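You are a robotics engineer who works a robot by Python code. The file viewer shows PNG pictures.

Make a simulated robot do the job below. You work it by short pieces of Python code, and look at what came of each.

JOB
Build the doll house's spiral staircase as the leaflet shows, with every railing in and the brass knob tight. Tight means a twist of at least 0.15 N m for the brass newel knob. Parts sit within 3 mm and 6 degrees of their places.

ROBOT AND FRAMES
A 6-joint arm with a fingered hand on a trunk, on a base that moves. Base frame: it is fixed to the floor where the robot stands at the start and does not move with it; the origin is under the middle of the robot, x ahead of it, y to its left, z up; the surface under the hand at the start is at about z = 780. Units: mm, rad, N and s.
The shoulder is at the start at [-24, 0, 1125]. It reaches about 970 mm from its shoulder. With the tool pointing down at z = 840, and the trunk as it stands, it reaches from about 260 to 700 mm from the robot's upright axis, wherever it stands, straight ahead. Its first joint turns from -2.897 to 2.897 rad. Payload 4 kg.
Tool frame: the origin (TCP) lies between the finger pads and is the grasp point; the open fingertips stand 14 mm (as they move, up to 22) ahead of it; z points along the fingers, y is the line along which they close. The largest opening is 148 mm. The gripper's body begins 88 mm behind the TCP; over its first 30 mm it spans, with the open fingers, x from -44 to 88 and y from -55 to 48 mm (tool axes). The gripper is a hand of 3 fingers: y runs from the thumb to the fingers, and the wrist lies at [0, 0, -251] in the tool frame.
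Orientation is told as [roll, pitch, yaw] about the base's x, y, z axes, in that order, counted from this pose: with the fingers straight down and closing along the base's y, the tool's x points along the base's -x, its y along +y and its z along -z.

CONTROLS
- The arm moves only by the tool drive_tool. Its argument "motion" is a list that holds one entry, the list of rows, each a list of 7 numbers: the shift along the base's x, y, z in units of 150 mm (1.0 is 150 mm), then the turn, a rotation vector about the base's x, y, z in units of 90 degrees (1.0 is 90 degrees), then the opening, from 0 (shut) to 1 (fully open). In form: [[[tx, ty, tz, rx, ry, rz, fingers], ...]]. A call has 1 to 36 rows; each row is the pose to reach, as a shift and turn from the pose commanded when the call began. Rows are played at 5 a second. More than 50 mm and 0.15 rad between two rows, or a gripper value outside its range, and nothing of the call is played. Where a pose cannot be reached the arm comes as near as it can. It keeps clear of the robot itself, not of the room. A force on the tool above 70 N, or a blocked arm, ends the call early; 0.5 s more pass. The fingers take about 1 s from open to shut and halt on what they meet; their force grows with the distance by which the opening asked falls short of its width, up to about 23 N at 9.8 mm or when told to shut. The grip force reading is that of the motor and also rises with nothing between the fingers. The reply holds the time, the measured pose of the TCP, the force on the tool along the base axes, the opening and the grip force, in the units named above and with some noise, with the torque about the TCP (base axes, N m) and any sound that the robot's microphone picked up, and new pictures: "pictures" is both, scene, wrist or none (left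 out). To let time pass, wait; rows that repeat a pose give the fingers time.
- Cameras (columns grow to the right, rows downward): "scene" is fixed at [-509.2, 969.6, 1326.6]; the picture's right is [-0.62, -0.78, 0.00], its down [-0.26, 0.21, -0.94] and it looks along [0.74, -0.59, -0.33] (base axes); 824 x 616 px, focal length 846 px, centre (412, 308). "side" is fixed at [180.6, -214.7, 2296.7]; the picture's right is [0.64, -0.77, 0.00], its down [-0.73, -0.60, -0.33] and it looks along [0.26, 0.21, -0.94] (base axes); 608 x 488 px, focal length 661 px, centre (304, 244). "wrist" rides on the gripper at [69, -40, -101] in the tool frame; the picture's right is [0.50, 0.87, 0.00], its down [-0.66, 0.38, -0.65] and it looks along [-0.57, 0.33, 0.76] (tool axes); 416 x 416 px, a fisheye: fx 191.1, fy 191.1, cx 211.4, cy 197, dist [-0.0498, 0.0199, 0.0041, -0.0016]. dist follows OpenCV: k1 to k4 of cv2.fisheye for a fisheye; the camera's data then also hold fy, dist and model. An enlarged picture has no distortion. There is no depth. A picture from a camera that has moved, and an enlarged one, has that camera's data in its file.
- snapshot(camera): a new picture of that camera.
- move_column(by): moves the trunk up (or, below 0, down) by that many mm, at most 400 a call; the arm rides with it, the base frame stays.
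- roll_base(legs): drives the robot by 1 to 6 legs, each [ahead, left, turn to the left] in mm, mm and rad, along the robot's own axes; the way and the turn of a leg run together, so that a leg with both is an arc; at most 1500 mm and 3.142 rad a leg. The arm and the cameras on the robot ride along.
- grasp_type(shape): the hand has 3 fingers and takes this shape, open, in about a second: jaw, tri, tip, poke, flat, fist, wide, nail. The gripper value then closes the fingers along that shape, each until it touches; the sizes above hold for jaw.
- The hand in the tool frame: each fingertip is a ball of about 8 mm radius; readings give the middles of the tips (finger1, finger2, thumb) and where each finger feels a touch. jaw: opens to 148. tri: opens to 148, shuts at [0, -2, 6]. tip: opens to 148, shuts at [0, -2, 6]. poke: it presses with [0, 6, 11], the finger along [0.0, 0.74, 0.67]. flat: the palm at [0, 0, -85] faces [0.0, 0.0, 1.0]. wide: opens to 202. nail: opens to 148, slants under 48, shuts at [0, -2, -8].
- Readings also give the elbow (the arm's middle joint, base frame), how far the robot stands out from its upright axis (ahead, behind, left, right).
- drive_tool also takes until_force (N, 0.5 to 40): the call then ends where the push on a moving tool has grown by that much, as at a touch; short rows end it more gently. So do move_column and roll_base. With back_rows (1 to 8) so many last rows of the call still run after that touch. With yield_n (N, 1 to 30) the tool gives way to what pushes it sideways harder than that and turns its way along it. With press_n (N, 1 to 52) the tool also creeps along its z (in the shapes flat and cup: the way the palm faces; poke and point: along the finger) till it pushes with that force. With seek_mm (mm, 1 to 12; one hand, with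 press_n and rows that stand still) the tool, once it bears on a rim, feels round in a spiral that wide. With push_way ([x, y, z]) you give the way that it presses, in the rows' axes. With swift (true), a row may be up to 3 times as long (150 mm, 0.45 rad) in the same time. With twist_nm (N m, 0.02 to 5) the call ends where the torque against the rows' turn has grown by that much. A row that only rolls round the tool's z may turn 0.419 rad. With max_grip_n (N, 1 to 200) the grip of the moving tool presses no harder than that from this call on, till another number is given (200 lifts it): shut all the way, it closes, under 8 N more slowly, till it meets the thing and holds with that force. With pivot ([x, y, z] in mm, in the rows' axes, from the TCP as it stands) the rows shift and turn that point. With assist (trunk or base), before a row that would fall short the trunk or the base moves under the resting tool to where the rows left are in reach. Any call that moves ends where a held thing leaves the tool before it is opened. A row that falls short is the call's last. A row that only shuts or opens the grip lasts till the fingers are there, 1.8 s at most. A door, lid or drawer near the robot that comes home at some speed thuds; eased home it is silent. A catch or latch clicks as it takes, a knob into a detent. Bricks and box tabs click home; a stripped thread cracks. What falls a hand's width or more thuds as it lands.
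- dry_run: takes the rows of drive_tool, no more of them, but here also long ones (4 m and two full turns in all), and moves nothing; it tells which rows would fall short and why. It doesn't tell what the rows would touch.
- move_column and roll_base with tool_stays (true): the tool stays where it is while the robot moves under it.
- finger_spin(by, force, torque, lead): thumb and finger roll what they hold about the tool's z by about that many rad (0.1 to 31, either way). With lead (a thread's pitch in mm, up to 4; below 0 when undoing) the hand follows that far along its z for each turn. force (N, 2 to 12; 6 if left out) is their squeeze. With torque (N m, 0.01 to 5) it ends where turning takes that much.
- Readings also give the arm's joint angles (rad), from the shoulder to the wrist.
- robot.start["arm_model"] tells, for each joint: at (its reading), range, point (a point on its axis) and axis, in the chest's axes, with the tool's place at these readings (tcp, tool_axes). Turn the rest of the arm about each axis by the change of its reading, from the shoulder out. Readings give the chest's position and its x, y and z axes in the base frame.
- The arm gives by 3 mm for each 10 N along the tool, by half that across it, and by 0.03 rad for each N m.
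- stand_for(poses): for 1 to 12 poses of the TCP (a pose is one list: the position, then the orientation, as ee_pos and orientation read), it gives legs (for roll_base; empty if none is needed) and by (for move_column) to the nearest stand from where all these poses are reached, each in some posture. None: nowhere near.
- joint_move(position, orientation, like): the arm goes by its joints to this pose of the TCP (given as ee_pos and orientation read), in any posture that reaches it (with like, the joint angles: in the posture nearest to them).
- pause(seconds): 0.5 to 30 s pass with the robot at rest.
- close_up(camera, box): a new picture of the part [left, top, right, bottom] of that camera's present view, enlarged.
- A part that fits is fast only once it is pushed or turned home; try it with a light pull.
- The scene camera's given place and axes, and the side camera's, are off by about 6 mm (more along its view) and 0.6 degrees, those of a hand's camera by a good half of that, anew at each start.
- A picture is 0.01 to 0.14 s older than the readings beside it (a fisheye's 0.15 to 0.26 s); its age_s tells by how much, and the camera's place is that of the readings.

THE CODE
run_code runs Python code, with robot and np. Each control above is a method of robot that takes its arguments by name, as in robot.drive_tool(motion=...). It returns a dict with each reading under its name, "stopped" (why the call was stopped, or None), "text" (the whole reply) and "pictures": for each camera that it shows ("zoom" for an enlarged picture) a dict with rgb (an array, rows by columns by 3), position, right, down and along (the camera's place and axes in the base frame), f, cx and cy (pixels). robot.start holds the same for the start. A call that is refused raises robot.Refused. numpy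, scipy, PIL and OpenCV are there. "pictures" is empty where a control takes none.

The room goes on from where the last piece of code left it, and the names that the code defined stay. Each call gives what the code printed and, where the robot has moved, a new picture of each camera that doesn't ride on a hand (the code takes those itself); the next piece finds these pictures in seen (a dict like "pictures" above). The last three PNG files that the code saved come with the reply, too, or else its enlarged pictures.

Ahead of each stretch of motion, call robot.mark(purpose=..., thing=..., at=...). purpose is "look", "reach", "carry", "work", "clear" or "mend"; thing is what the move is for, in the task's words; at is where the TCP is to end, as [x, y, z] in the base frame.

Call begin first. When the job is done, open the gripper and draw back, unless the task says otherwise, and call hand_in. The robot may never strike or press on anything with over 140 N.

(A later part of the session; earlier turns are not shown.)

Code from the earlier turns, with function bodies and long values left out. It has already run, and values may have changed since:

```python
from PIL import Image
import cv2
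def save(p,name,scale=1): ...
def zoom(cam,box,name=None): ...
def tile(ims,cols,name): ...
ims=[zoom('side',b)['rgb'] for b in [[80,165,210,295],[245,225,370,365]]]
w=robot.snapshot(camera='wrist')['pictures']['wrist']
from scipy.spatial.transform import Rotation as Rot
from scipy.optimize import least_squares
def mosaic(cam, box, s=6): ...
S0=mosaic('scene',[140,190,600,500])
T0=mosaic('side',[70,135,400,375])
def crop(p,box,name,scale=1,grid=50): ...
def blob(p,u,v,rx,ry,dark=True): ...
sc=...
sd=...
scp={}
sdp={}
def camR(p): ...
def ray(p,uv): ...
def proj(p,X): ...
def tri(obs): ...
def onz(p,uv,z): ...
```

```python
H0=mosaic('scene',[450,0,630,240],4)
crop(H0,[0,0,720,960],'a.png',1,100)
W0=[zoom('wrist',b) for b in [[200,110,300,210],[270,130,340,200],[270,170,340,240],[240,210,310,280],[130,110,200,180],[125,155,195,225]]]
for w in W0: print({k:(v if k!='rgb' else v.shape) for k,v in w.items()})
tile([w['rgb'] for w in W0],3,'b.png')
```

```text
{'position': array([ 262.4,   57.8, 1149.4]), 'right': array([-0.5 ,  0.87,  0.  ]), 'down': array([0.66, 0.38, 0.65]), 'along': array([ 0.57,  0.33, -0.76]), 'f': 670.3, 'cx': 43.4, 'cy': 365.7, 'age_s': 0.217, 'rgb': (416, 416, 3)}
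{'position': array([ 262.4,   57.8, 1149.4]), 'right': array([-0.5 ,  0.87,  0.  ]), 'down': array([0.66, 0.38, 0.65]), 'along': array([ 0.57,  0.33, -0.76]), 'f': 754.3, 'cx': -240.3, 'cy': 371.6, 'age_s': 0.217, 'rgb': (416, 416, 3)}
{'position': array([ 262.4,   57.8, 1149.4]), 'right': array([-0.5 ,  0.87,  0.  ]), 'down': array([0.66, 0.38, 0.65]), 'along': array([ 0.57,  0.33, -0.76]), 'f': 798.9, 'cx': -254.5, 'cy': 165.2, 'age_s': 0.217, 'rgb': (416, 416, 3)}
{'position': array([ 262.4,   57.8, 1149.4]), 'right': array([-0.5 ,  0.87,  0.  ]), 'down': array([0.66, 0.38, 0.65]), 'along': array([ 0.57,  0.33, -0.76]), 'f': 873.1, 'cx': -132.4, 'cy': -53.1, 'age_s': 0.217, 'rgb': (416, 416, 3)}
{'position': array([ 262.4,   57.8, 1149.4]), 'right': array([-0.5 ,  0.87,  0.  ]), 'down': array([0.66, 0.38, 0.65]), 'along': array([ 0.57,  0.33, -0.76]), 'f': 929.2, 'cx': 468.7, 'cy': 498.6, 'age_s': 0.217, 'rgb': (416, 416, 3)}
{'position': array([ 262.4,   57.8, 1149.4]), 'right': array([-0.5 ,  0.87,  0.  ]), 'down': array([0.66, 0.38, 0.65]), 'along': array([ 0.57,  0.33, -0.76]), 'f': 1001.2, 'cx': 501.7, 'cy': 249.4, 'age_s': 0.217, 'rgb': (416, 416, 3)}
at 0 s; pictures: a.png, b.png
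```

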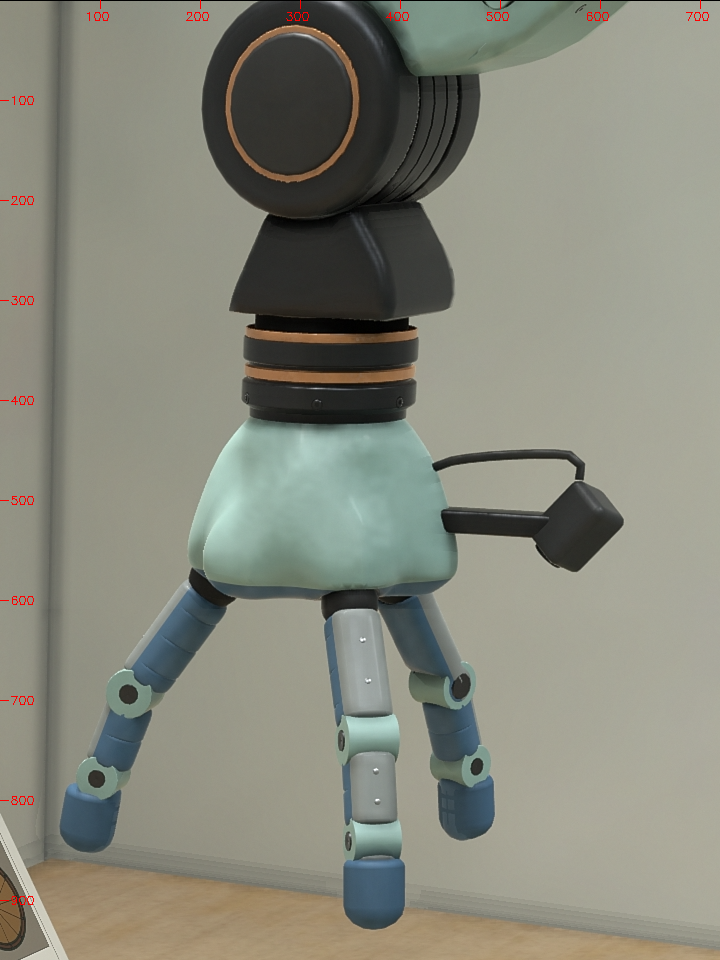

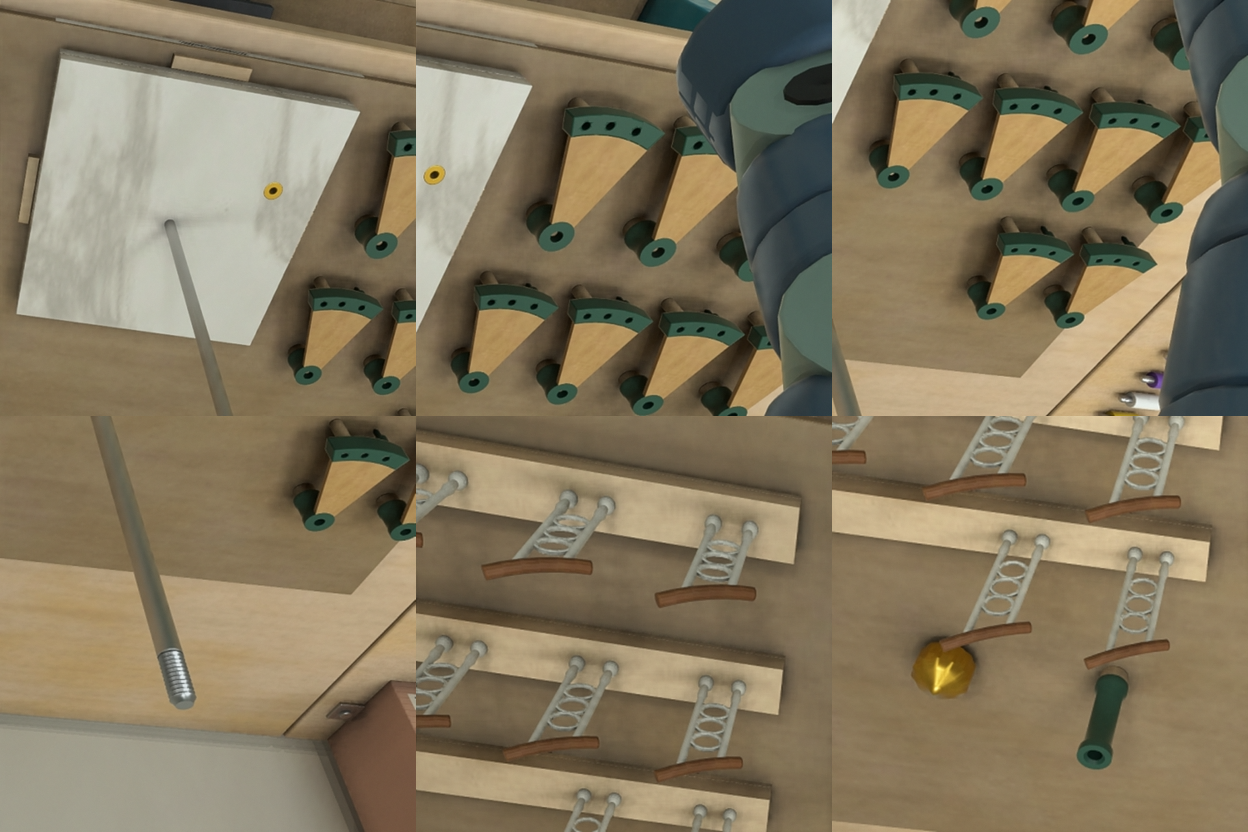

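```python
def show(p,c,half,name=None,scale=4,pts=None,grid=10):
    hx,hy=(half,half) if np.isscalar(half) else half
    l,t=int(c[0]-hx),int(c[1]-hy)
    H,W=p['rgb'].shape[:2]
    M=np.array([[scale,0,-l*scale+(scale-1)/2],[0,scale,-t*scale+(scale-1)/2]],float)
    im=cv2.warpAffine(p['rgb'],M,(int(2*hx*scale),int(2*hy*scale)),flags=cv2.INTER_CUBIC)
    if grid:
        for x in range((l//grid+1)*grid,l+2*int(hx),grid):
            X=int((x-l)*scale); cv2.line(im,(X,0),(X,6),(255,0,0),1)
            if (x//grid)%2==0: cv2.putText(im,str(x),(X-15,18),0,0.38,(255,0,0),1)
        for y in range((t//grid+1)*grid,t+2*int(hy),grid):
            Y=int((y-t)*scale); cv2.line(im,(0,Y),(6,Y),(255,0,0),1)
            if (y//grid)%2==0: cv2.putText(im,str(y),(8,Y+4),0,0.38,(255,0,0),1)
    if pts is not None:
        for q in np.reshape(pts,(-1,2)):
            cv2.circle(im,(int(((q[0]-l)*scale-.5)*16),int(((q[1]-t)*scale-.5)*16)),20,(255,0,255),-1,cv2.LINE_AA,4)
    if name: Image.fromarray(im).save(name)
    return im
show(S0,(1270,1610),(200,135),'a.png',4)
tile([show(S0,(1805,170),50,None,5),show(S0,(1795,1060),50,None,5),show(S0,(1795,1155),50,None,5),show(W0[3],(180,270),50,None,5),show(W0[0],(170,225),50,None,5),show(W0[0],(273,190),50,None,5)],3,'b.png')
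tile([show(S0,(2220,820),(70,150),None,4),show(S0,(1660,750),(130,150),None,4)],2,'c.png')
```

```text
at 0 s; pictures: a.png, b.png
```

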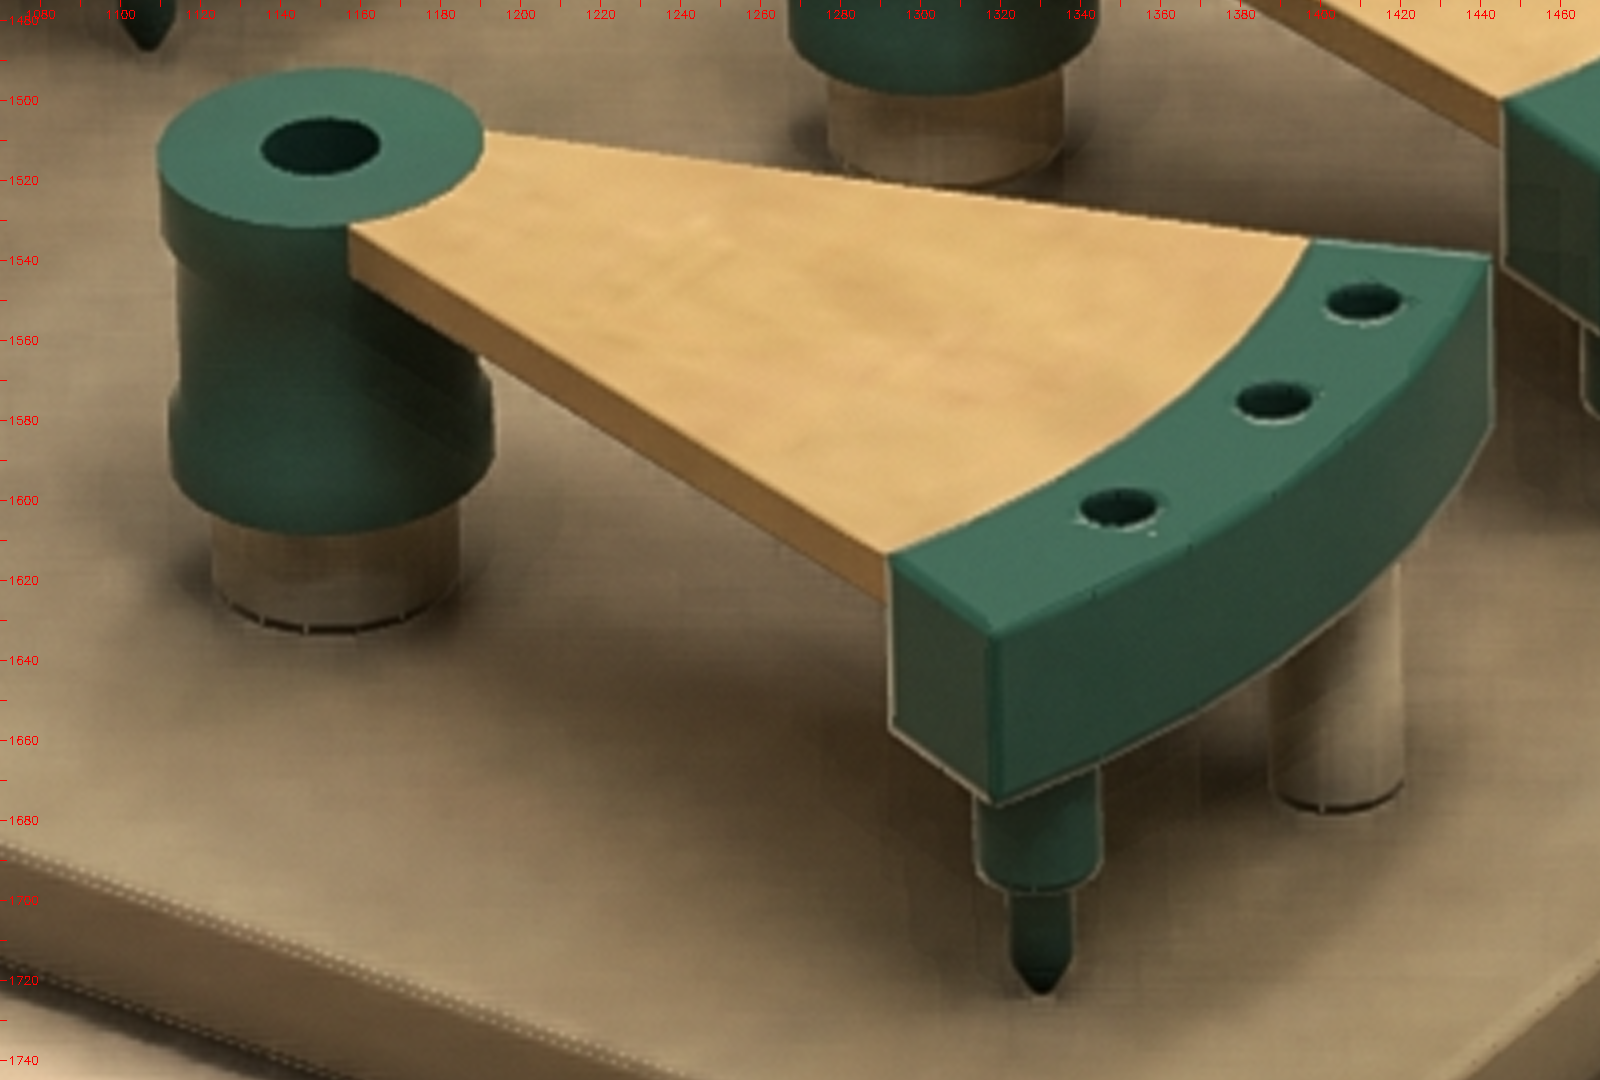

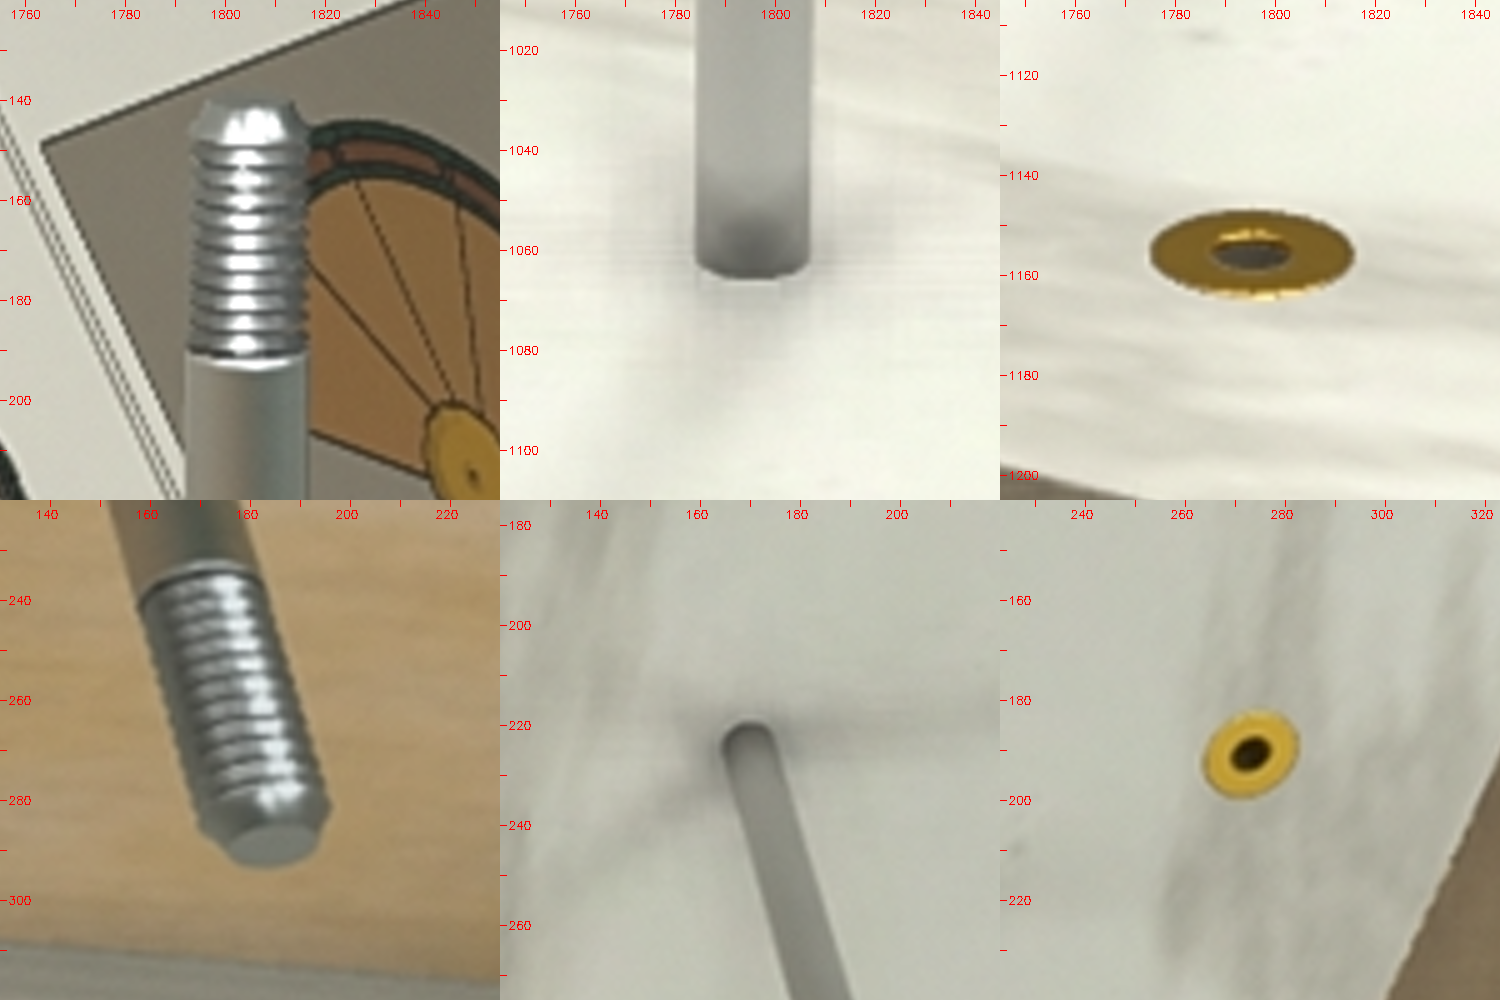

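```python
def tile(ims,cols,name):
    w=max(i.shape[1] for i in ims);h=max(i.shape[0] for i in ims)
    rows=(len(ims)+cols-1)//cols
    T=np.zeros((rows*h,cols*w,3),np.uint8)
    for k,i in enumerate(ims):
        T[(k//cols)*h:(k//cols)*h+i.shape[0],(k%cols)*w:(k%cols)*w+i.shape[1]]=i
    Image.fromarray(T).save(name)
for w in W0: w['cam']='wrist'
P0={}
for k in sc:
    for j in range(4):
        if sdp[k][j] is not None: P0[('t',k,j)]=tri([(S0,scp[k][j]),(T0,sdp[k][j])])[0]
        else: P0[('t',k,j)]=onz(S0,scp[k][j],823.5)
tile([show(W0[i],(208,208),208,None,2,[proj(W0[i],X) for X in P0.values()],20) for i in (1,2)],2,'a.png')
tile([show(S0,(2220,820),(70,150),None,4),show(S0,(1660,750),(130,150),None,4)],2,'c.png')
print(tri([(S0,(1805.0,140.3)),(W0[3],(184.3,288.8))]),tri([(S0,(1795.4,1061.3)),(W0[0],(169.8,224.5))]),tri([(S0,(1795.5,1155.8)),(W0[0],(273.1,190.8))]))
```

```text
(array([ 385.12,  208.75, 1054.77]), [np.float64(0.8958412061826787), np.float64(0.8958412061828601)]) (array([384.92, 209.36, 820.05]), [np.float64(0.2326128331460547), np.float64(0.23261283314605705)]) (array([341.89, 245.29, 819.38]), [np.float64(0.037583697447889156), np.float64(0.037583697447909396)])
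at 0 s; pictures: a.png
```

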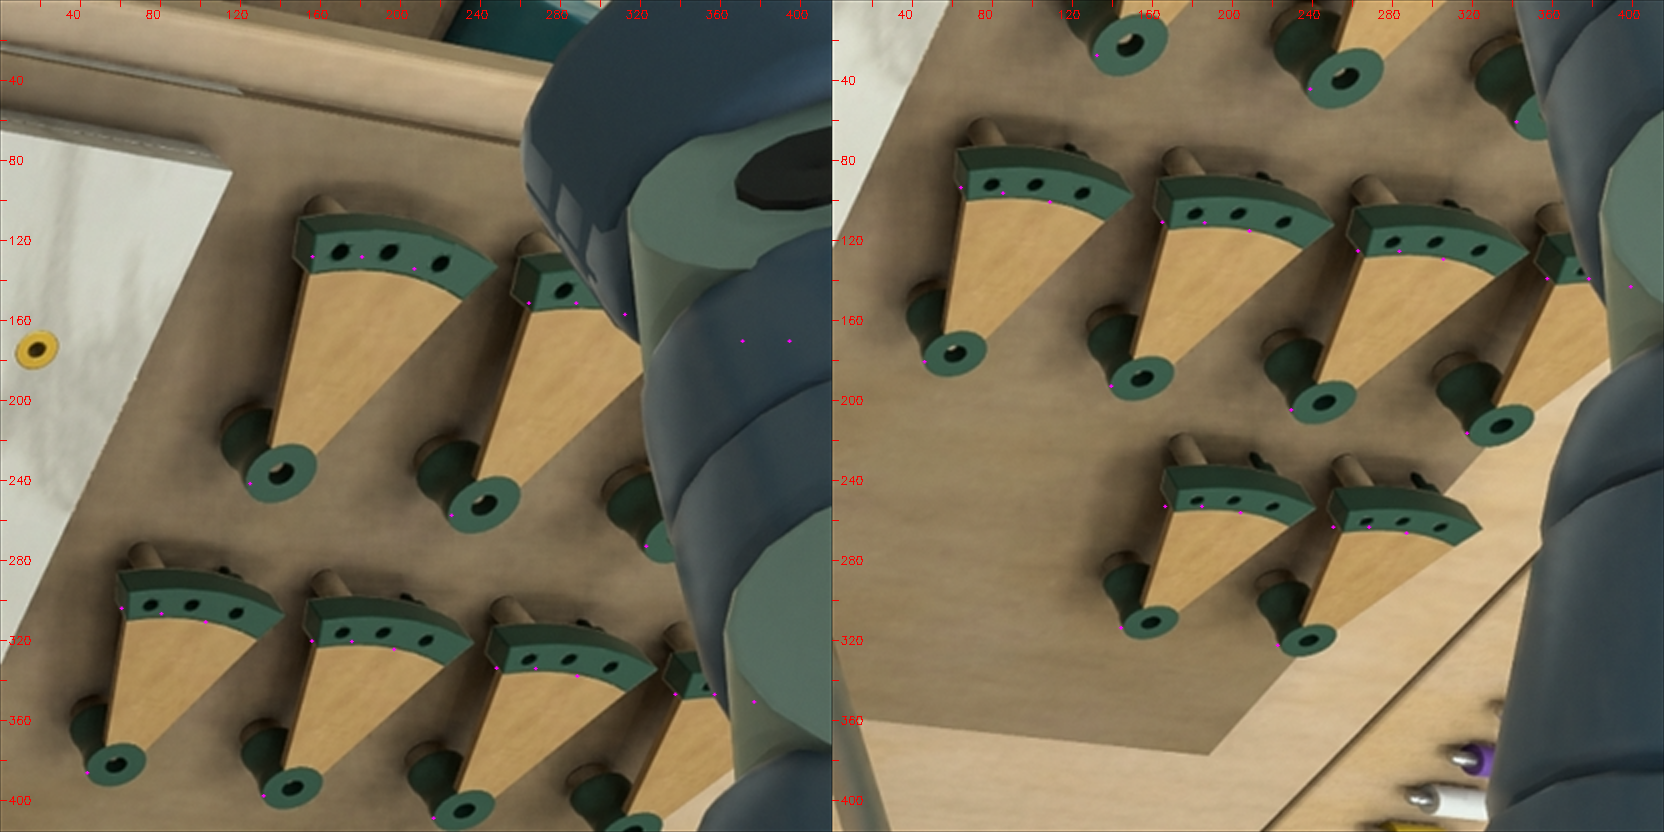

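```python
CAL={'scene':np.zeros(6),'side':np.zeros(6),'wrist':np.zeros(6)}
def cor(p,c=None):
    # corrected camera: c = [dx,dy,dz (camera axes), rotvec deg (camera axes)]
    c=CAL[p['cam']] if c is None else c
    R=camR(p); U,_,Vt=np.linalg.svd(R); R=U@Vt
    q=dict(p); q['position']=np.array(p['position'],float)+R.T@c[:3]
    R2=Rot.from_rotvec(np.radians(c[3:])).as_matrix().T@R
    q['right'],q['down'],q['along']=R2
    return q
OBS=[] # (pic, uv, key, sigma_px)
for k in sc:
    for j in range(4):
        OBS.append((S0,scp[k][j],('t',k,j),0.4))
        if sdp[k][j] is not None: OBS.append((T0,sdp[k][j],('t',k,j),0.7))
wl={1:{9:[(140,236.5),(220,131.5),(194,125.5),(170,125.5)],5:[(57.5,382),(117.5,306.5),(95.5,302.5),(75,302.5)],8:[(242,252),None,None,(281.5,145)]},
    2:{4:[(155,189),(226,111),(203,107),(181.5,107)],3:[(245.5,201),(324,125),(301.5,121),(280.5,121)],2:[(335,212.5),None,None,None],1:[(159.5,311),(220.5,253),(201,250),(182.5,250)],0:[(238,320),(304,263.5),(285.5,260.5),(267,260.5)]}}
for i in wl:
    for k in wl[i]:
        for j,q in enumerate(wl[i][k]):
            if q is not None:
                uv=blob(W0[i],q[0],q[1],*((9,7) if j==0 else (7,5.5)))[0] if j>0 or k not in (9,8,5) else np.array(q)+0.25
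                OBS.append((W0[i],uv,('t',k,j),0.6))
for key,a,(w,b) in [('rodtop',(1805.0,140.3),(W0[3],(184.3,288.8))),('rodbot',(1795.4,1061.3),(W0[0],(169.8,224.5))),('bush',(1795.5,1155.8),(W0[0],(273.1,190.8)))]:
    OBS+= [(S0,np.array(a),key,0.6),(w,np.array(b),key,0.6)]
    P0[key]=tri([(S0,a),(w,b)])[0]
r0=robot.start
def pose(r): return np.array(r['ee_pos'],float),Rot.from_euler('xyz',r['orientation']).as_matrix()@np.diag([-1.,1,-1])
p,R=pose(r0)
tips=[p+R@np.array(t) for t in r0['fingertips']]
print(tips)
tile([show(S0,proj(S0,t),90,None,3,[proj(S0,t)],20) for t in tips]+[show(T0,proj(T0,t),90,None,3,[proj(T0,t)],20) for t in tips],3,'a.png')
tile([show(S0,(2220,820),(70,150),None,4),show(S0,(1660,750),(130,150),None,4)],2,'c.png')
```

```text
[array([ 259.89,  138.9 , 1040.67]), array([ 402.69,  138.2 , 1040.73]), array([ 330.99,   15.2 , 1040.1 ])]
at 0 s; pictures: a.png
```

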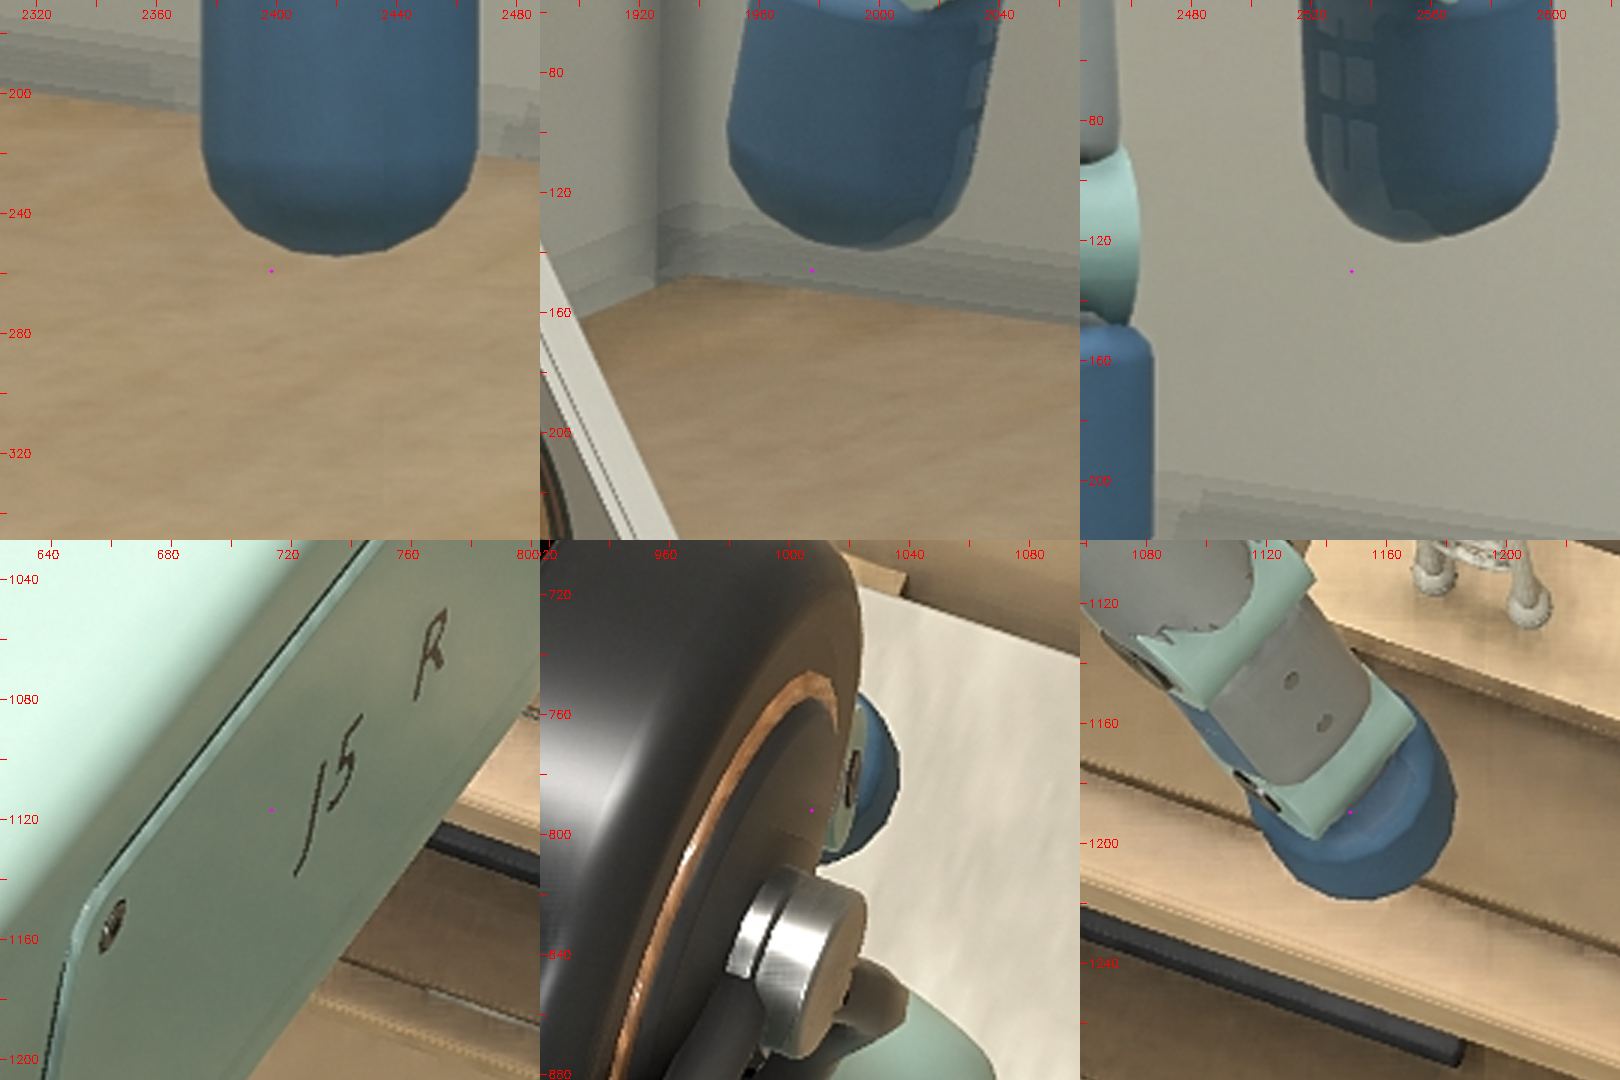

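```python
FIX=[(S0,np.array((2420.5,217)),tips[0],5),(S0,np.array((1993,104)),tips[1],5),(S0,np.array((2557,86)),tips[2],5),(T0,np.array((1150,1190)),tips[2],5)]
PT=dict(P0)
EXTRA=[]
def BA(verbose=True):
    global PT
    keys=[k for k in PT if any(o[2]==k for o in OBS)]; idx={k:i for i,k in enumerate(keys)}
    cams=['scene','side','wrist']
    views=sorted({o[0]['view'] for o in OBS if 'view' in o[0]}); vi={v:i for i,v in enumerate(views)}
    groups={}
    for o in OBS: groups.setdefault(id(o[0]),[]).append(o)
    x0=np.r_[np.concatenate([CAL[c] for c in cams]),np.concatenate([PT[k] for k in keys]),np.zeros(6*len(views))]
    nk=len(keys)
    def res(x,det=False):
        C={c:x[6*i:6*i+6] for i,c in enumerate(cams)}
        X=x[18:18+3*nk].reshape(-1,3); V=x[18+3*nk:].reshape(-1,6); out=[]
        for g in groups.values():
            p=g[0][0]; c=C[p['cam']]
            if 'view' in p: c=c+V[vi[p['view']]]
            q=cor(p,c)
            e=(proj(q,X[[idx[o[2]] for o in g]])-np.array([o[1] for o in g]))
            if det: print(p['cam'],p.get('view'),len(g),np.sqrt((e**2).mean()).round(2),np.abs(e).max().round(2))
            out.append((e/np.array([o[3] for o in g])[:,None]).ravel())
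        for p,uv,Xk,s in FIX:
            e=(proj(cor(p,C[p['cam']]),Xk)-uv)
            if det: print('fix',p['cam'],e)
            out.append(e/s)
        out.append(C['scene']/[4,4,8,.4,.4,.4]);out.append(C['side']/[4,4,8,.4,.4,.4]);out.append(C['wrist']/[2.5,2.5,4,.25,.25,.25])
        out.append((V/[.2,.2,.2,.06,.06,.06]).ravel())
        zt=np.array([X[idx[k]][2] for k in keys if k[0]=='t']); out.append((zt-zt.mean())/0.1)
        out.append((X[idx['rodtop']]-X[idx['rodbot']])[:2]/0.3)
        out.append([(X[idx['bush']][2]-X[idx['rodbot']][2]-0.1)/0.3])
        for f in EXTRA: out.append(f(lambda k:X[idx[k]]))
        return np.concatenate(out)
    s=least_squares(res,x0,loss='soft_l1',f_scale=2)
    for i,c in enumerate(cams): CAL[c]=s.x[6*i:6*i+6]
    for k in keys: PT[k]=s.x[18+3*idx[k]:21+3*idx[k]]
    if verbose:
        res(s.x,True); print(CAL,s.cost)
        cov=np.linalg.pinv(s.jac.T@s.jac); sd_=np.sqrt(np.diag(cov))
        for k in ['rodtop','rodbot','bush',('t',9,0)]: print(k,PT[k],sd_[18+3*idx[k]:21+3*idx[k]])
        print('views',s.x[18+3*nk:].reshape(-1,6))
for w in W0: w['view']=0
BA()
for k in range(10):
    h=PT[('t',k,0)]
    print(k,h,[(np.hypot(*(PT[('t',k,j)]-h)[:2]).round(2),np.degrees(np.arctan2(*(PT[('t',k,j)]-h)[1::-1])).round(2)) for j in (1,2,3)])
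d=PT['bush']-PT['rodbot'];print(np.hypot(*d[:2]),np.degrees(np.arctan2(d[1],d[0])))
```

```text
scene None 43 0.04 0.11
side None 36 0.17 0.44
wrist 0 10 0.21 0.46
wrist 0 17 0.14 0.34
wrist 0 1 0.05 0.06
wrist 0 2 0.2 0.38
fix scene [-1.04  0.09]
fix scene [6.21 1.25]
fix scene [-1.36  3.52]
fix side [ 2.68 -3.58]
{'scene': array([ 1.67,  3.63, -1.5 , -0.3 , -0.32, -0.03]), 'side': array([ 1.23, -0.31,  5.19, -0.1 , -0.12,  0.08]), 'wrist': array([-1.64, -1.47,  8.03,  0.23, -0.37,  0.12])} 11.858419514339875
rodtop [ 391.66  210.12 1044.5 ] [1.31 1.33 0.79]
rodbot [391.74 210.11 806.32] [1.34 1.32 1.35]
bush [347.99 246.5  806.31] [1.33 1.37 1.34]
('t', 9, 0) [341.32 318.34 813.23] [1.38 1.53 1.3 ]
views [[-0.01 -0.01  0.01  0.01 -0.02  0.01]]
0 [468.46 541.13 813.25] [(np.float64(57.01), np.float64(-168.72)), (np.float64(57.07), np.float64(-155.68)), (np.float64(57.04), np.float64(-144.77))]
1 [487.53 489.38 813.27] [(np.float64(57.11), np.float64(-168.82)), (np.float64(57.12), np.float64(-155.86)), (np.float64(57.1), np.float64(-144.82))]
2 [376.41 507.27 813.25] [(np.float64(57.09), np.float64(-168.84)), (np.float64(57.07), np.float64(-155.78)), (np.float64(57.11), np.float64(-144.78))]
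3 [395.43 455.56 813.25] [(np.float64(57.11), np.float64(-168.84)), (np.float64(57.12), np.float64(-155.75)), (np.float64(57.13), np.float64(-144.81))]
4 [414.34 403.93 813.28] [(np.float64(57.02), np.float64(-168.77)), (np.float64(57.04), np.float64(-155.72)), (np.float64(57.11), np.float64(-144.79))]
5 [433.5  352.17 813.22] [(np.float64(57.15), np.float64(-168.89)), (np.float64(57.16), np.float64(-155.88)), (np.float64(57.15), np.float64(-144.93))]
6 [284.26 473.46 813.28] [(np.float64(57.04), np.float64(-168.81)), (np.float64(57.06), np.float64(-155.78)), (np.float64(57.07), np.float64(-144.76))]
7 [303.29 421.72 813.26] [(np.float64(57.03), np.float64(-168.84)), (np.float64(57.09), np.float64(-155.83)), (np.float64(57.07), np.float64(-144.82))]
8 [322.31 370.07 813.24] [(np.float64(57.09), np.float64(-168.75)), (np.float64(57.13), np.float64(-155.77)), (np.float64(57.1), np.float64(-144.78))]
9 [341.32 318.34 813.23] [(np.float64(57.09), np.float64(-168.92)), (np.float64(57.08), np.float64(-155.85)), (np.float64(57.09), np.float64(-144.88))]
56.91417392271266 140.25041119134806
at 0 s; pictures: none, as the robot has not moved
```

```python
Sc=cor(S0);Tc=cor(T0)
h=PT[('t',6,0)];a0=np.radians(-159.8)
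def loc(X,h=h,a0=a0):
    d=X-h; x=d[0]*np.cos(a0)+d[1]*np.sin(a0); y=-d[0]*np.sin(a0)+d[1]*np.cos(a0)
    return np.array([x,y,d[2],np.hypot(x,y),np.degrees(np.arctan2(y,x))])
def onvert(p,uv,xy):
    o,d=ray(p,uv); t=np.dot(np.array(xy[:2])-o[:2],d[:2])/np.dot(d[:2],d[:2]); X=o+t*d
    return X[2], np.cross(np.r_[d[:2]/np.linalg.norm(d[:2]),0],np.r_[X[:2]-xy[:2],0])[2]
for n,uv in [('in-',(1292,1613.5)),('out-',(1318.5,1635)),('out+',(1442.5,1539)),('in+',(1398,1535)),('hub-',(1157.5,1531.5)),('hub+',(1191,1508)),('hubL',(1109.3,1512)),('boreL',(1135.5,1512)),('boreR',(1165,1511)),('holeL',(1340,1602)),('holeR',(1359,1602))]:
    print(n,loc(onz(Sc,uv,h[2])))
c=onz(Sc,(1318.5,1635),h[2]);print('rim bottom',onvert(Sc,(1319,1676),c)[0]-h[2])
c=onz(Sc,(1157.5,1531.5),h[2]);print('wood bottom',onvert(Sc,(1157.5,1544),c)[0]-h[2])
print('hub bottom',onvert(Sc,(1153,1588.5),h)[0]-h[2],'peg bottom',onvert(Sc,(1153.5,1618),h)[0]-h[2])
pin=h+57*np.array([np.cos(a0-np.radians(15)),np.sin(a0-np.radians(15)),0])
for uv in [(1330.3,1723),(1330.3,1712),(1329.5,1689.5),(1322,1705),(1338.5,1705),(1313,1685),(1346,1685)]: z,e=onvert(Sc,uv,pin);print('pin',z-h[2],e)
tile([show(S0,(2220,820),(70,150),None,4),show(S0,(1660,750),(130,150),None,4)],2,'c.png')
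tile([show(T0,(1420,840),(60,60),None,6),show(T0,(1405,640),(60,60),None,6),show(T0,(1585,710),(60,60),None,6)],3,'b.png')
```

```text
in- [ 49.18 -18.75   0.    52.63 -20.87]
out- [ 58.52 -22.89   0.    62.84 -21.37]
out+ [57.92 22.1   0.   61.99 20.88]
in+ [49.22 18.71  0.   52.65 20.81]
hub- [  6.3   -5.95   0.     8.67 -43.34]
hub+ [ 6.24  5.69  0.    8.45 42.34]
hubL [  -7.15   -4.54    0.      8.47 -147.55]
boreL [  -2.53   -1.7     0.      3.05 -146.01]
boreR [ 2.42  1.84  0.    3.04 37.19]
holeL [ 54.72 -10.     0.    55.62 -10.36]
holeR [57.95 -8.01  0.   58.51 -7.87]
rim bottom -9.230629021076311
wood bottom -2.8916590738584773
hub bottom -17.994469004746406 peg bottom -24.954334352066667
pin -25.14424553743072 0.03337226175515765
pin -22.620687753773495 -0.020651134955777747
pin -17.46516488275563 0.029064323180628668
pin -20.944951146826497 1.6061196800001782
pin -21.08452402795706 -1.69648905236271
pin -16.29195643434275 3.3037402858354517
pin -16.568801713817834 -3.2913932805432733
at 0 s; pictures: none, as the robot has not moved
```

```python
show(S0,(2220,820),(90,150),'a.png',4)
show(S0,(1660,750),(130,110),'c.png',5)
tile([show(T0,(1420,840),(60,60),None,5),show(T0,(1405,640),(60,60),None,5),show(T0,(1585,710),(60,60),None,5)],3,'b.png')
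```

```text
at 0 s; pictures: a.png, c.png, b.png
```

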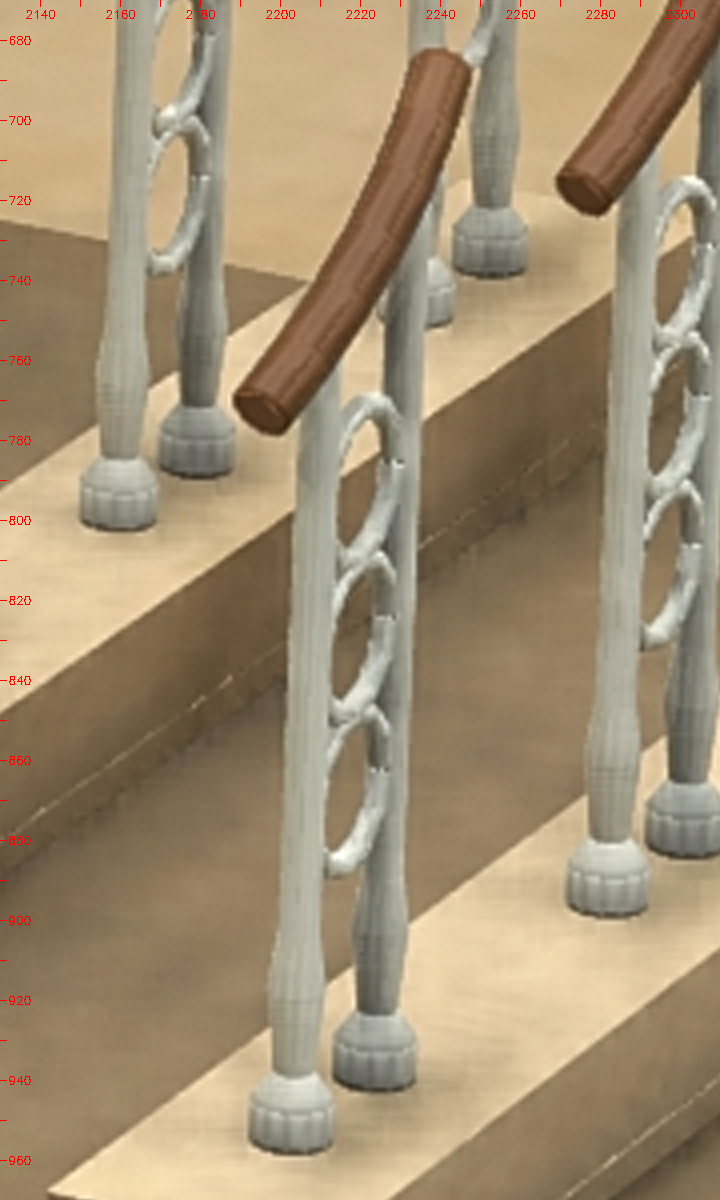

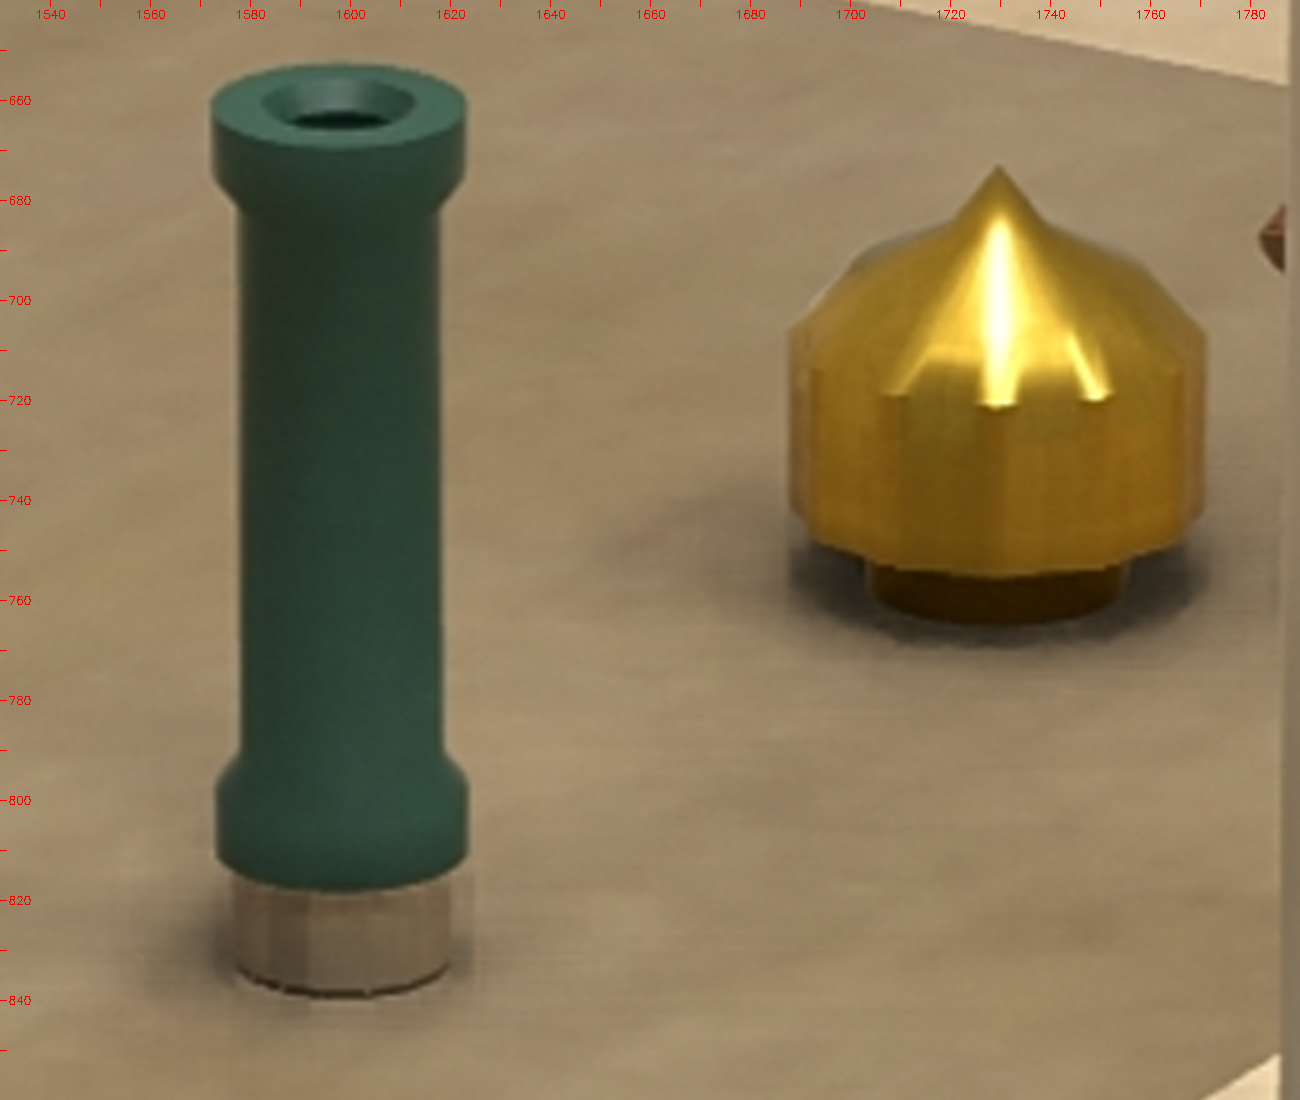

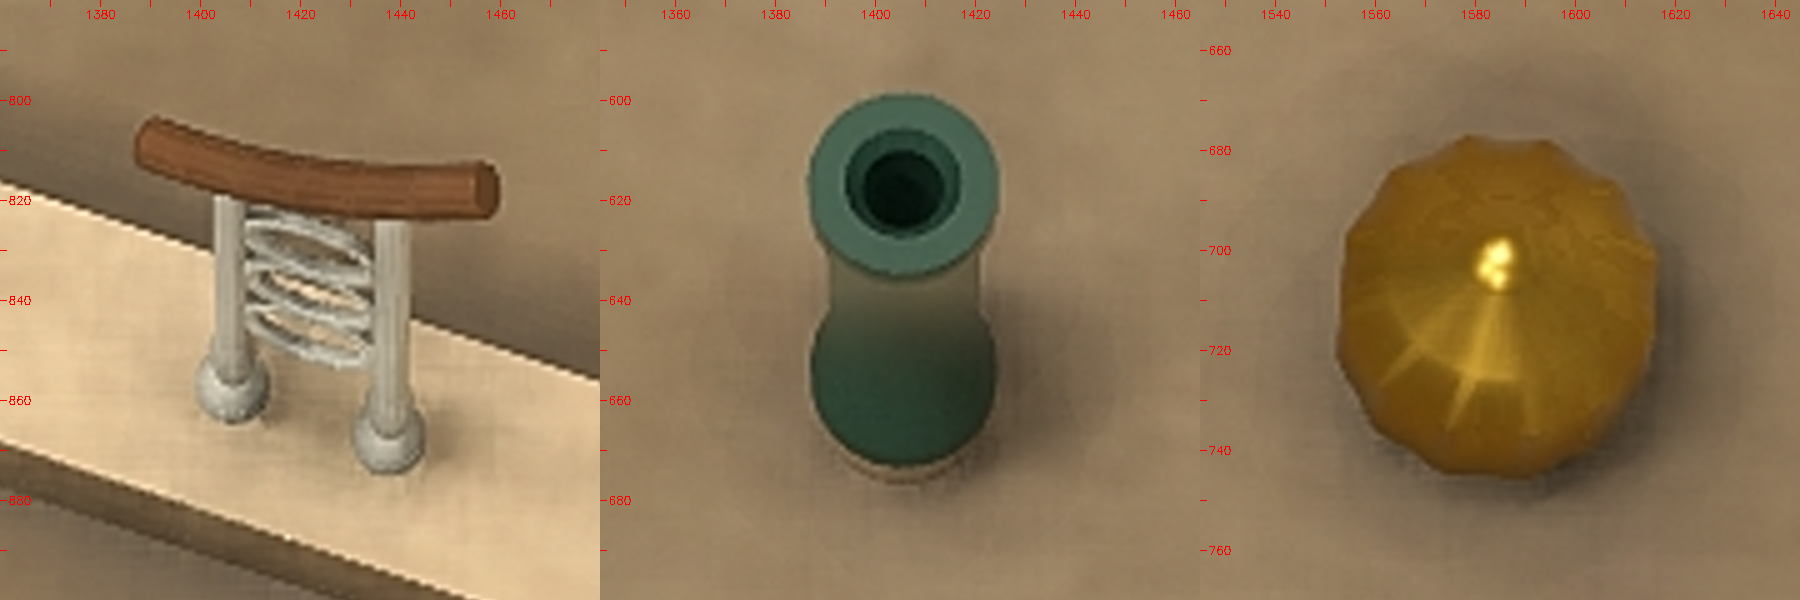

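```python
AM=robot.start['arm_model']; R0=np.diag([-1.,1,-1])
def Rz(a): return Rot.from_euler('z',a,degrees=True).as_matrix()
def RM(rpy): return Rot.from_euler('xyz',rpy,degrees=True).as_matrix()@R0
def rpy_of(R,near=0):
    e=Rot.from_matrix(R@R0).as_euler('xyz',degrees=True); e[2]+=360*np.round((near-e[2])/360); return e
LAST=robot.start
def fk(q,r=None,links=False):
    r=r or LAST
    Rr=np.eye(3);t=np.zeros(3);L=[]
    for i in range(7):
        ax=np.array(AM['axis'][i]);pt=np.array(AM['point'][i])
        L.append(Rr@pt+t)
        if np.linalg.norm(ax)==0: continue
        Ri=Rot.from_rotvec(ax/np.linalg.norm(ax)*(q[i]-AM['at'][i])).as_matrix()
        t=t+Rr@(pt-Ri@pt);Rr=Rr@Ri
    C=np.array(r['chest axes']).T;c=np.array(r['chest position'])
    if links: return [C@l+c for l in L]
    return C@(Rr@np.array(AM['tcp'])+t)+c, C@Rr@np.array(AM['tool_axes']).T
def ik(p,R,q0=None,r=None):
    q0=np.array(LAST['joint angles'] if q0 is None else q0,float);J=[0,1,3,4,5,6]
    def f(x):
        q=q0.copy();q[J]=x;pp,RR=fk(q,r)
        return np.r_[pp-p,200*Rot.from_matrix(RR@R.T).as_rotvec()]
    s=least_squares(f,q0[J]);q=q0.copy();q[J]=s.x
    return q,np.linalg.norm(s.fun)
print(fk(LAST['joint angles'])[0])
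def u(a): return np.array([np.cos(np.radians(a)),np.sin(np.radians(a)),0])
ROD=PT['rodbot'].copy()
print('pick')
for k in range(10):
    print(k,ik(PT[('t',k,0)]+44.5*u(200.2),RM([10,0,-69.8])))
q=None
for k in range(10):
    phi=155.25+30*k
    for z in (1075,ROD[2]+18*(k+1)):
        q,e=ik(np.r_[(ROD+44.5*u(phi))[:2],z],RM([10,0,phi+90]),q); print(k,round(z),q,round(e,2))
# railing, sleeve and knob
Sc=cor(S0);Tc=cor(T0)
print('sleeve top',tri([(Sc,(1598,661)),(Tc,(1405.5,617.3))]),'knob tip',tri([(Sc,(1729.8,673)),(Tc,(1584,701))]))
sl=tri([(Sc,(1598,661)),(Tc,(1405.5,617.3))])[0]
print([onvert(Sc,uv,sl) for uv in [(1598.5,808.5),(1598.5,830),(1572.5,662),(1578,740),(1573,672),(1578,682),(1578,790),(1583,661),(1588,665)]])
kn=tri([(Sc,(1729.8,673)),(Tc,(1584,701))])[0]
print([onvert(Sc,uv,kn) for uv in [(1688,706),(1771.5,706),(1688,741),(1704,755.5),(1755,755.5)]])
```

```text
[ 331.94   97.44 1046.88]
pick
0 (array([-0.89,  1.07,  0.  ,  1.07, -0.27,  0.78,  0.7 ]), np.float64(1.3119119861982757e-13))
1 (array([-0.81,  0.99,  0.  ,  1.23, -0.27,  0.68,  0.65]), np.float64(5.039707476580104e-13))
2 (array([-0.97,  0.89,  0.  ,  1.51, -0.4 ,  0.56,  0.94]), np.float64(3.663351168027093e-13))
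3 (array([-0.89,  0.82,  0.  ,  1.64, -0.43,  0.47,  0.9 ]), np.float64(3.690689165628662e-13))
4 (array([-0.8 ,  0.77,  0.  ,  1.75, -0.44,  0.4 ,  0.84]), np.float64(4.006453457179639e-13))
5 (array([-0.7 ,  0.73,  0.  ,  1.84, -0.44,  0.34,  0.75]), np.float64(3.4103118071707403e-13))
6 (array([-1.09,  0.77,  0.  ,  1.82, -0.61,  0.42,  1.27]), np.float64(2.3631780609638053e-13))
7 (array([-1.  ,  0.71,  0.  ,  1.96, -0.71,  0.33,  1.3 ]), np.float64(1.5608267314932283e-13))
8 (array([-0.9 ,  0.66,  0.  ,  2.07, -0.83,  0.26,  1.34]), np.float64(6.211613586448208e-12))
9 (array([-0.78,  0.62,  0.  ,  2.16, -0.99,  0.2 ,  1.39]), np.float64(3.36247256124855e-13))
0 1075 [-0.68  0.09  0.    1.97 -0.3   0.92  1.28] 0.0
0 824 [-0.63  0.59  0.    2.12 -0.79  0.33  1.8 ] 0.0
1 1075 [-0.59  0.01  0.    2.07 -0.22  0.81  0.63] 0.0
1 842 [-0.55  0.5   0.    2.23 -0.81  0.2   1.24] 0.0
2 1075 [-0.47 -0.02  0.    2.09 -0.05  0.77 -0.13] 0.0
2 860 [-0.43  0.44  0.    2.25 -0.15  0.16 -0.05] 0.0
3 1075 [-0.36  0.03  0.    2.03  0.1   0.84 -0.85] 0.0
3 878 [-0.33  0.42  0.    2.18  0.28  0.31 -1.07] 0.0
4 1075 [-0.3   0.13  0.    1.89  0.16  0.97 -1.45] 0.0
4 896 [-0.28  0.44  0.    2.04  0.27  0.52 -1.62] 0.0
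5 1075 [-0.31  0.24  0.    1.73  0.14  1.1  -1.95] 0.0
5 914 [-0.29  0.48  0.    1.87  0.19  0.72 -2.04] 0.0
6 1075 [-0.36  0.33  0.    1.58  0.08  1.23 -2.39] 0.0
6 932 [-0.34  0.53  0.    1.72  0.1   0.9  -2.43] 0.0
7 1075 [-0.43  0.4   0.    1.48  0.    1.31 -2.8 ] 0.0
7 950 [-0.42  0.55  0.    1.61  0.    1.02 -2.82] 0.0
8 1075 [-0.52  0.41  0.    1.46 -0.08  1.32 -3.21] 0.0
8 968 [-0.5   0.54  0.    1.58 -0.09  1.08 -3.2 ] 0.0
9 1075 [-0.6   0.38  0.    1.53 -0.17  1.28 -3.62] 0.0
9 986 [-0.59  0.48  0.    1.64 -0.19  1.07 -3.59] 0.0
sleeve top (array([587.37, 121.63, 841.18]), [np.float64(0.16494227370232467), np.float64(0.1649422737025204)]) knob tip (array([612.36,  51.44, 815.25]), [np.float64(0.5946230903979042), np.float64(0.5946230903979199)])
[(np.float64(795.5555261716722), np.float64(0.17559828030424912)), (np.float64(788.8164974197097), np.float64(0.20014996554907044)), (np.float64(840.9775915754756), np.float64(7.538675694024374)), (np.float64(816.9243333328062), np.float64(6.066500554047559)), (np.float64(837.9090294456531), np.float64(7.410273500928071)), (np.float64(834.8264789422285), np.float64(5.97693090880552)), (np.float64(801.373343089891), np.float64(6.1443067222013195)), (np.float64(841.2627400078553), np.float64(4.49704543968703)), (np.float64(840.0278290125455), np.float64(3.054695477564953))]
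[(np.float64(804.8144678591801), np.float64(13.19794918011766)), (np.float64(804.9557444409675), np.float64(-12.150447482238306)), (np.float64(793.4996800915831), np.float64(13.17198119780224)), (np.float64(788.7987142675572), np.float64(8.285836310854753)), (np.float64(788.8887137957014), np.float64(-7.250973222631176))]
at 0 s; pictures: none, as the robot has not moved
```

```python
def rep(r):
    global LAST
    LAST=r
    p,R=pose(r)
    print('t',r['t'],'stop',r['stopped'],'p',p,'rpy',np.degrees(r['orientation']).round(2),'F',r['force'],'T',r['torque'],'w',r['grip_width'],'gf',r['gripper_force'])
robot.mark(purpose='reach',thing='first tread',at=[300,303,810])
r=robot.move_column(by=-100); rep(r); print(r['text'])
print({k:r[k] for k in r if k not in('text','pictures')})
```

```text
t 1.8 stop None p [332.   97.5 947.8] rpy [0.06 0.23 0.06] F [-0.3, -0.6, 0.0] T [-0.02, -0.01, 0.0] w 147.8 gf 0.0
t: 1.8
ee_pos: [332.0, 97.5, 947.8]
orientation: [0.001, 0.004, 0.001]
force: [-0.3, -0.6, 0.0]
torque: [-0.02, -0.01, 0.0]
grip_width: 147.8
gripper_force: 0.0
shape: jaw
fingertips: [[71.4, 41.4, 6.1], [-71.4, 40.7, 5.9], [0.3, -82.3, 6.6]]
joint angles: [-0.284, -0.033, 0.0, 2.115, -0.066, 0.883, -1.25]
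elbow: [58.8, 7.1, 1391.7]
trunk travel left (down, up): [-175.0, 142.0]
robot x, y, heading: [-3.5, 1.8, -0.004]
stands out: [415.0, 313.0, 336.0, 260.0]
chest position: [-67.2, 0.1, 1030.5]
chest axes: [[0.9822, 0.0, -0.1876], [0.0, 1.0, 0.0], [0.1876, 0.0, 0.9822]]
{'stopped': None, 't': 1.8, 'ee_pos': [332.0, 97.5, 947.8], 'orientation': [0.001, 0.004, 0.001], 'force': [-0.3, -0.6, 0.0], 'torque': [-0.02, -0.01, 0.0], 'grip_width': 147.8, 'gripper_force': 0.0, 'shape': 'jaw', 'fingertips': [[71.4, 41.4, 6.1], [-71.4, 40.7, 5.9], [0.3, -82.3, 6.6]], 'joint angles': [-0.284, -0.033, 0.0, 2.115, -0.066, 0.883, -1.25], 'elbow': [58.8, 7.1, 1391.7], 'trunk travel left (down, up)': [-175.0, 142.0], 'robot x, y, heading': [-3.5, 1.8, -0.004], 'stands out': [415.0, 313.0, 336.0, 260.0], 'chest position': [-67.2, 0.1, 1030.5], 'chest axes': [[0.9822, 0.0, -0.1876], [0.0, 1.0, 0.0], [0.1876, 0.0, 0.9822]]}
at 2 s; pictures: scene, side
```

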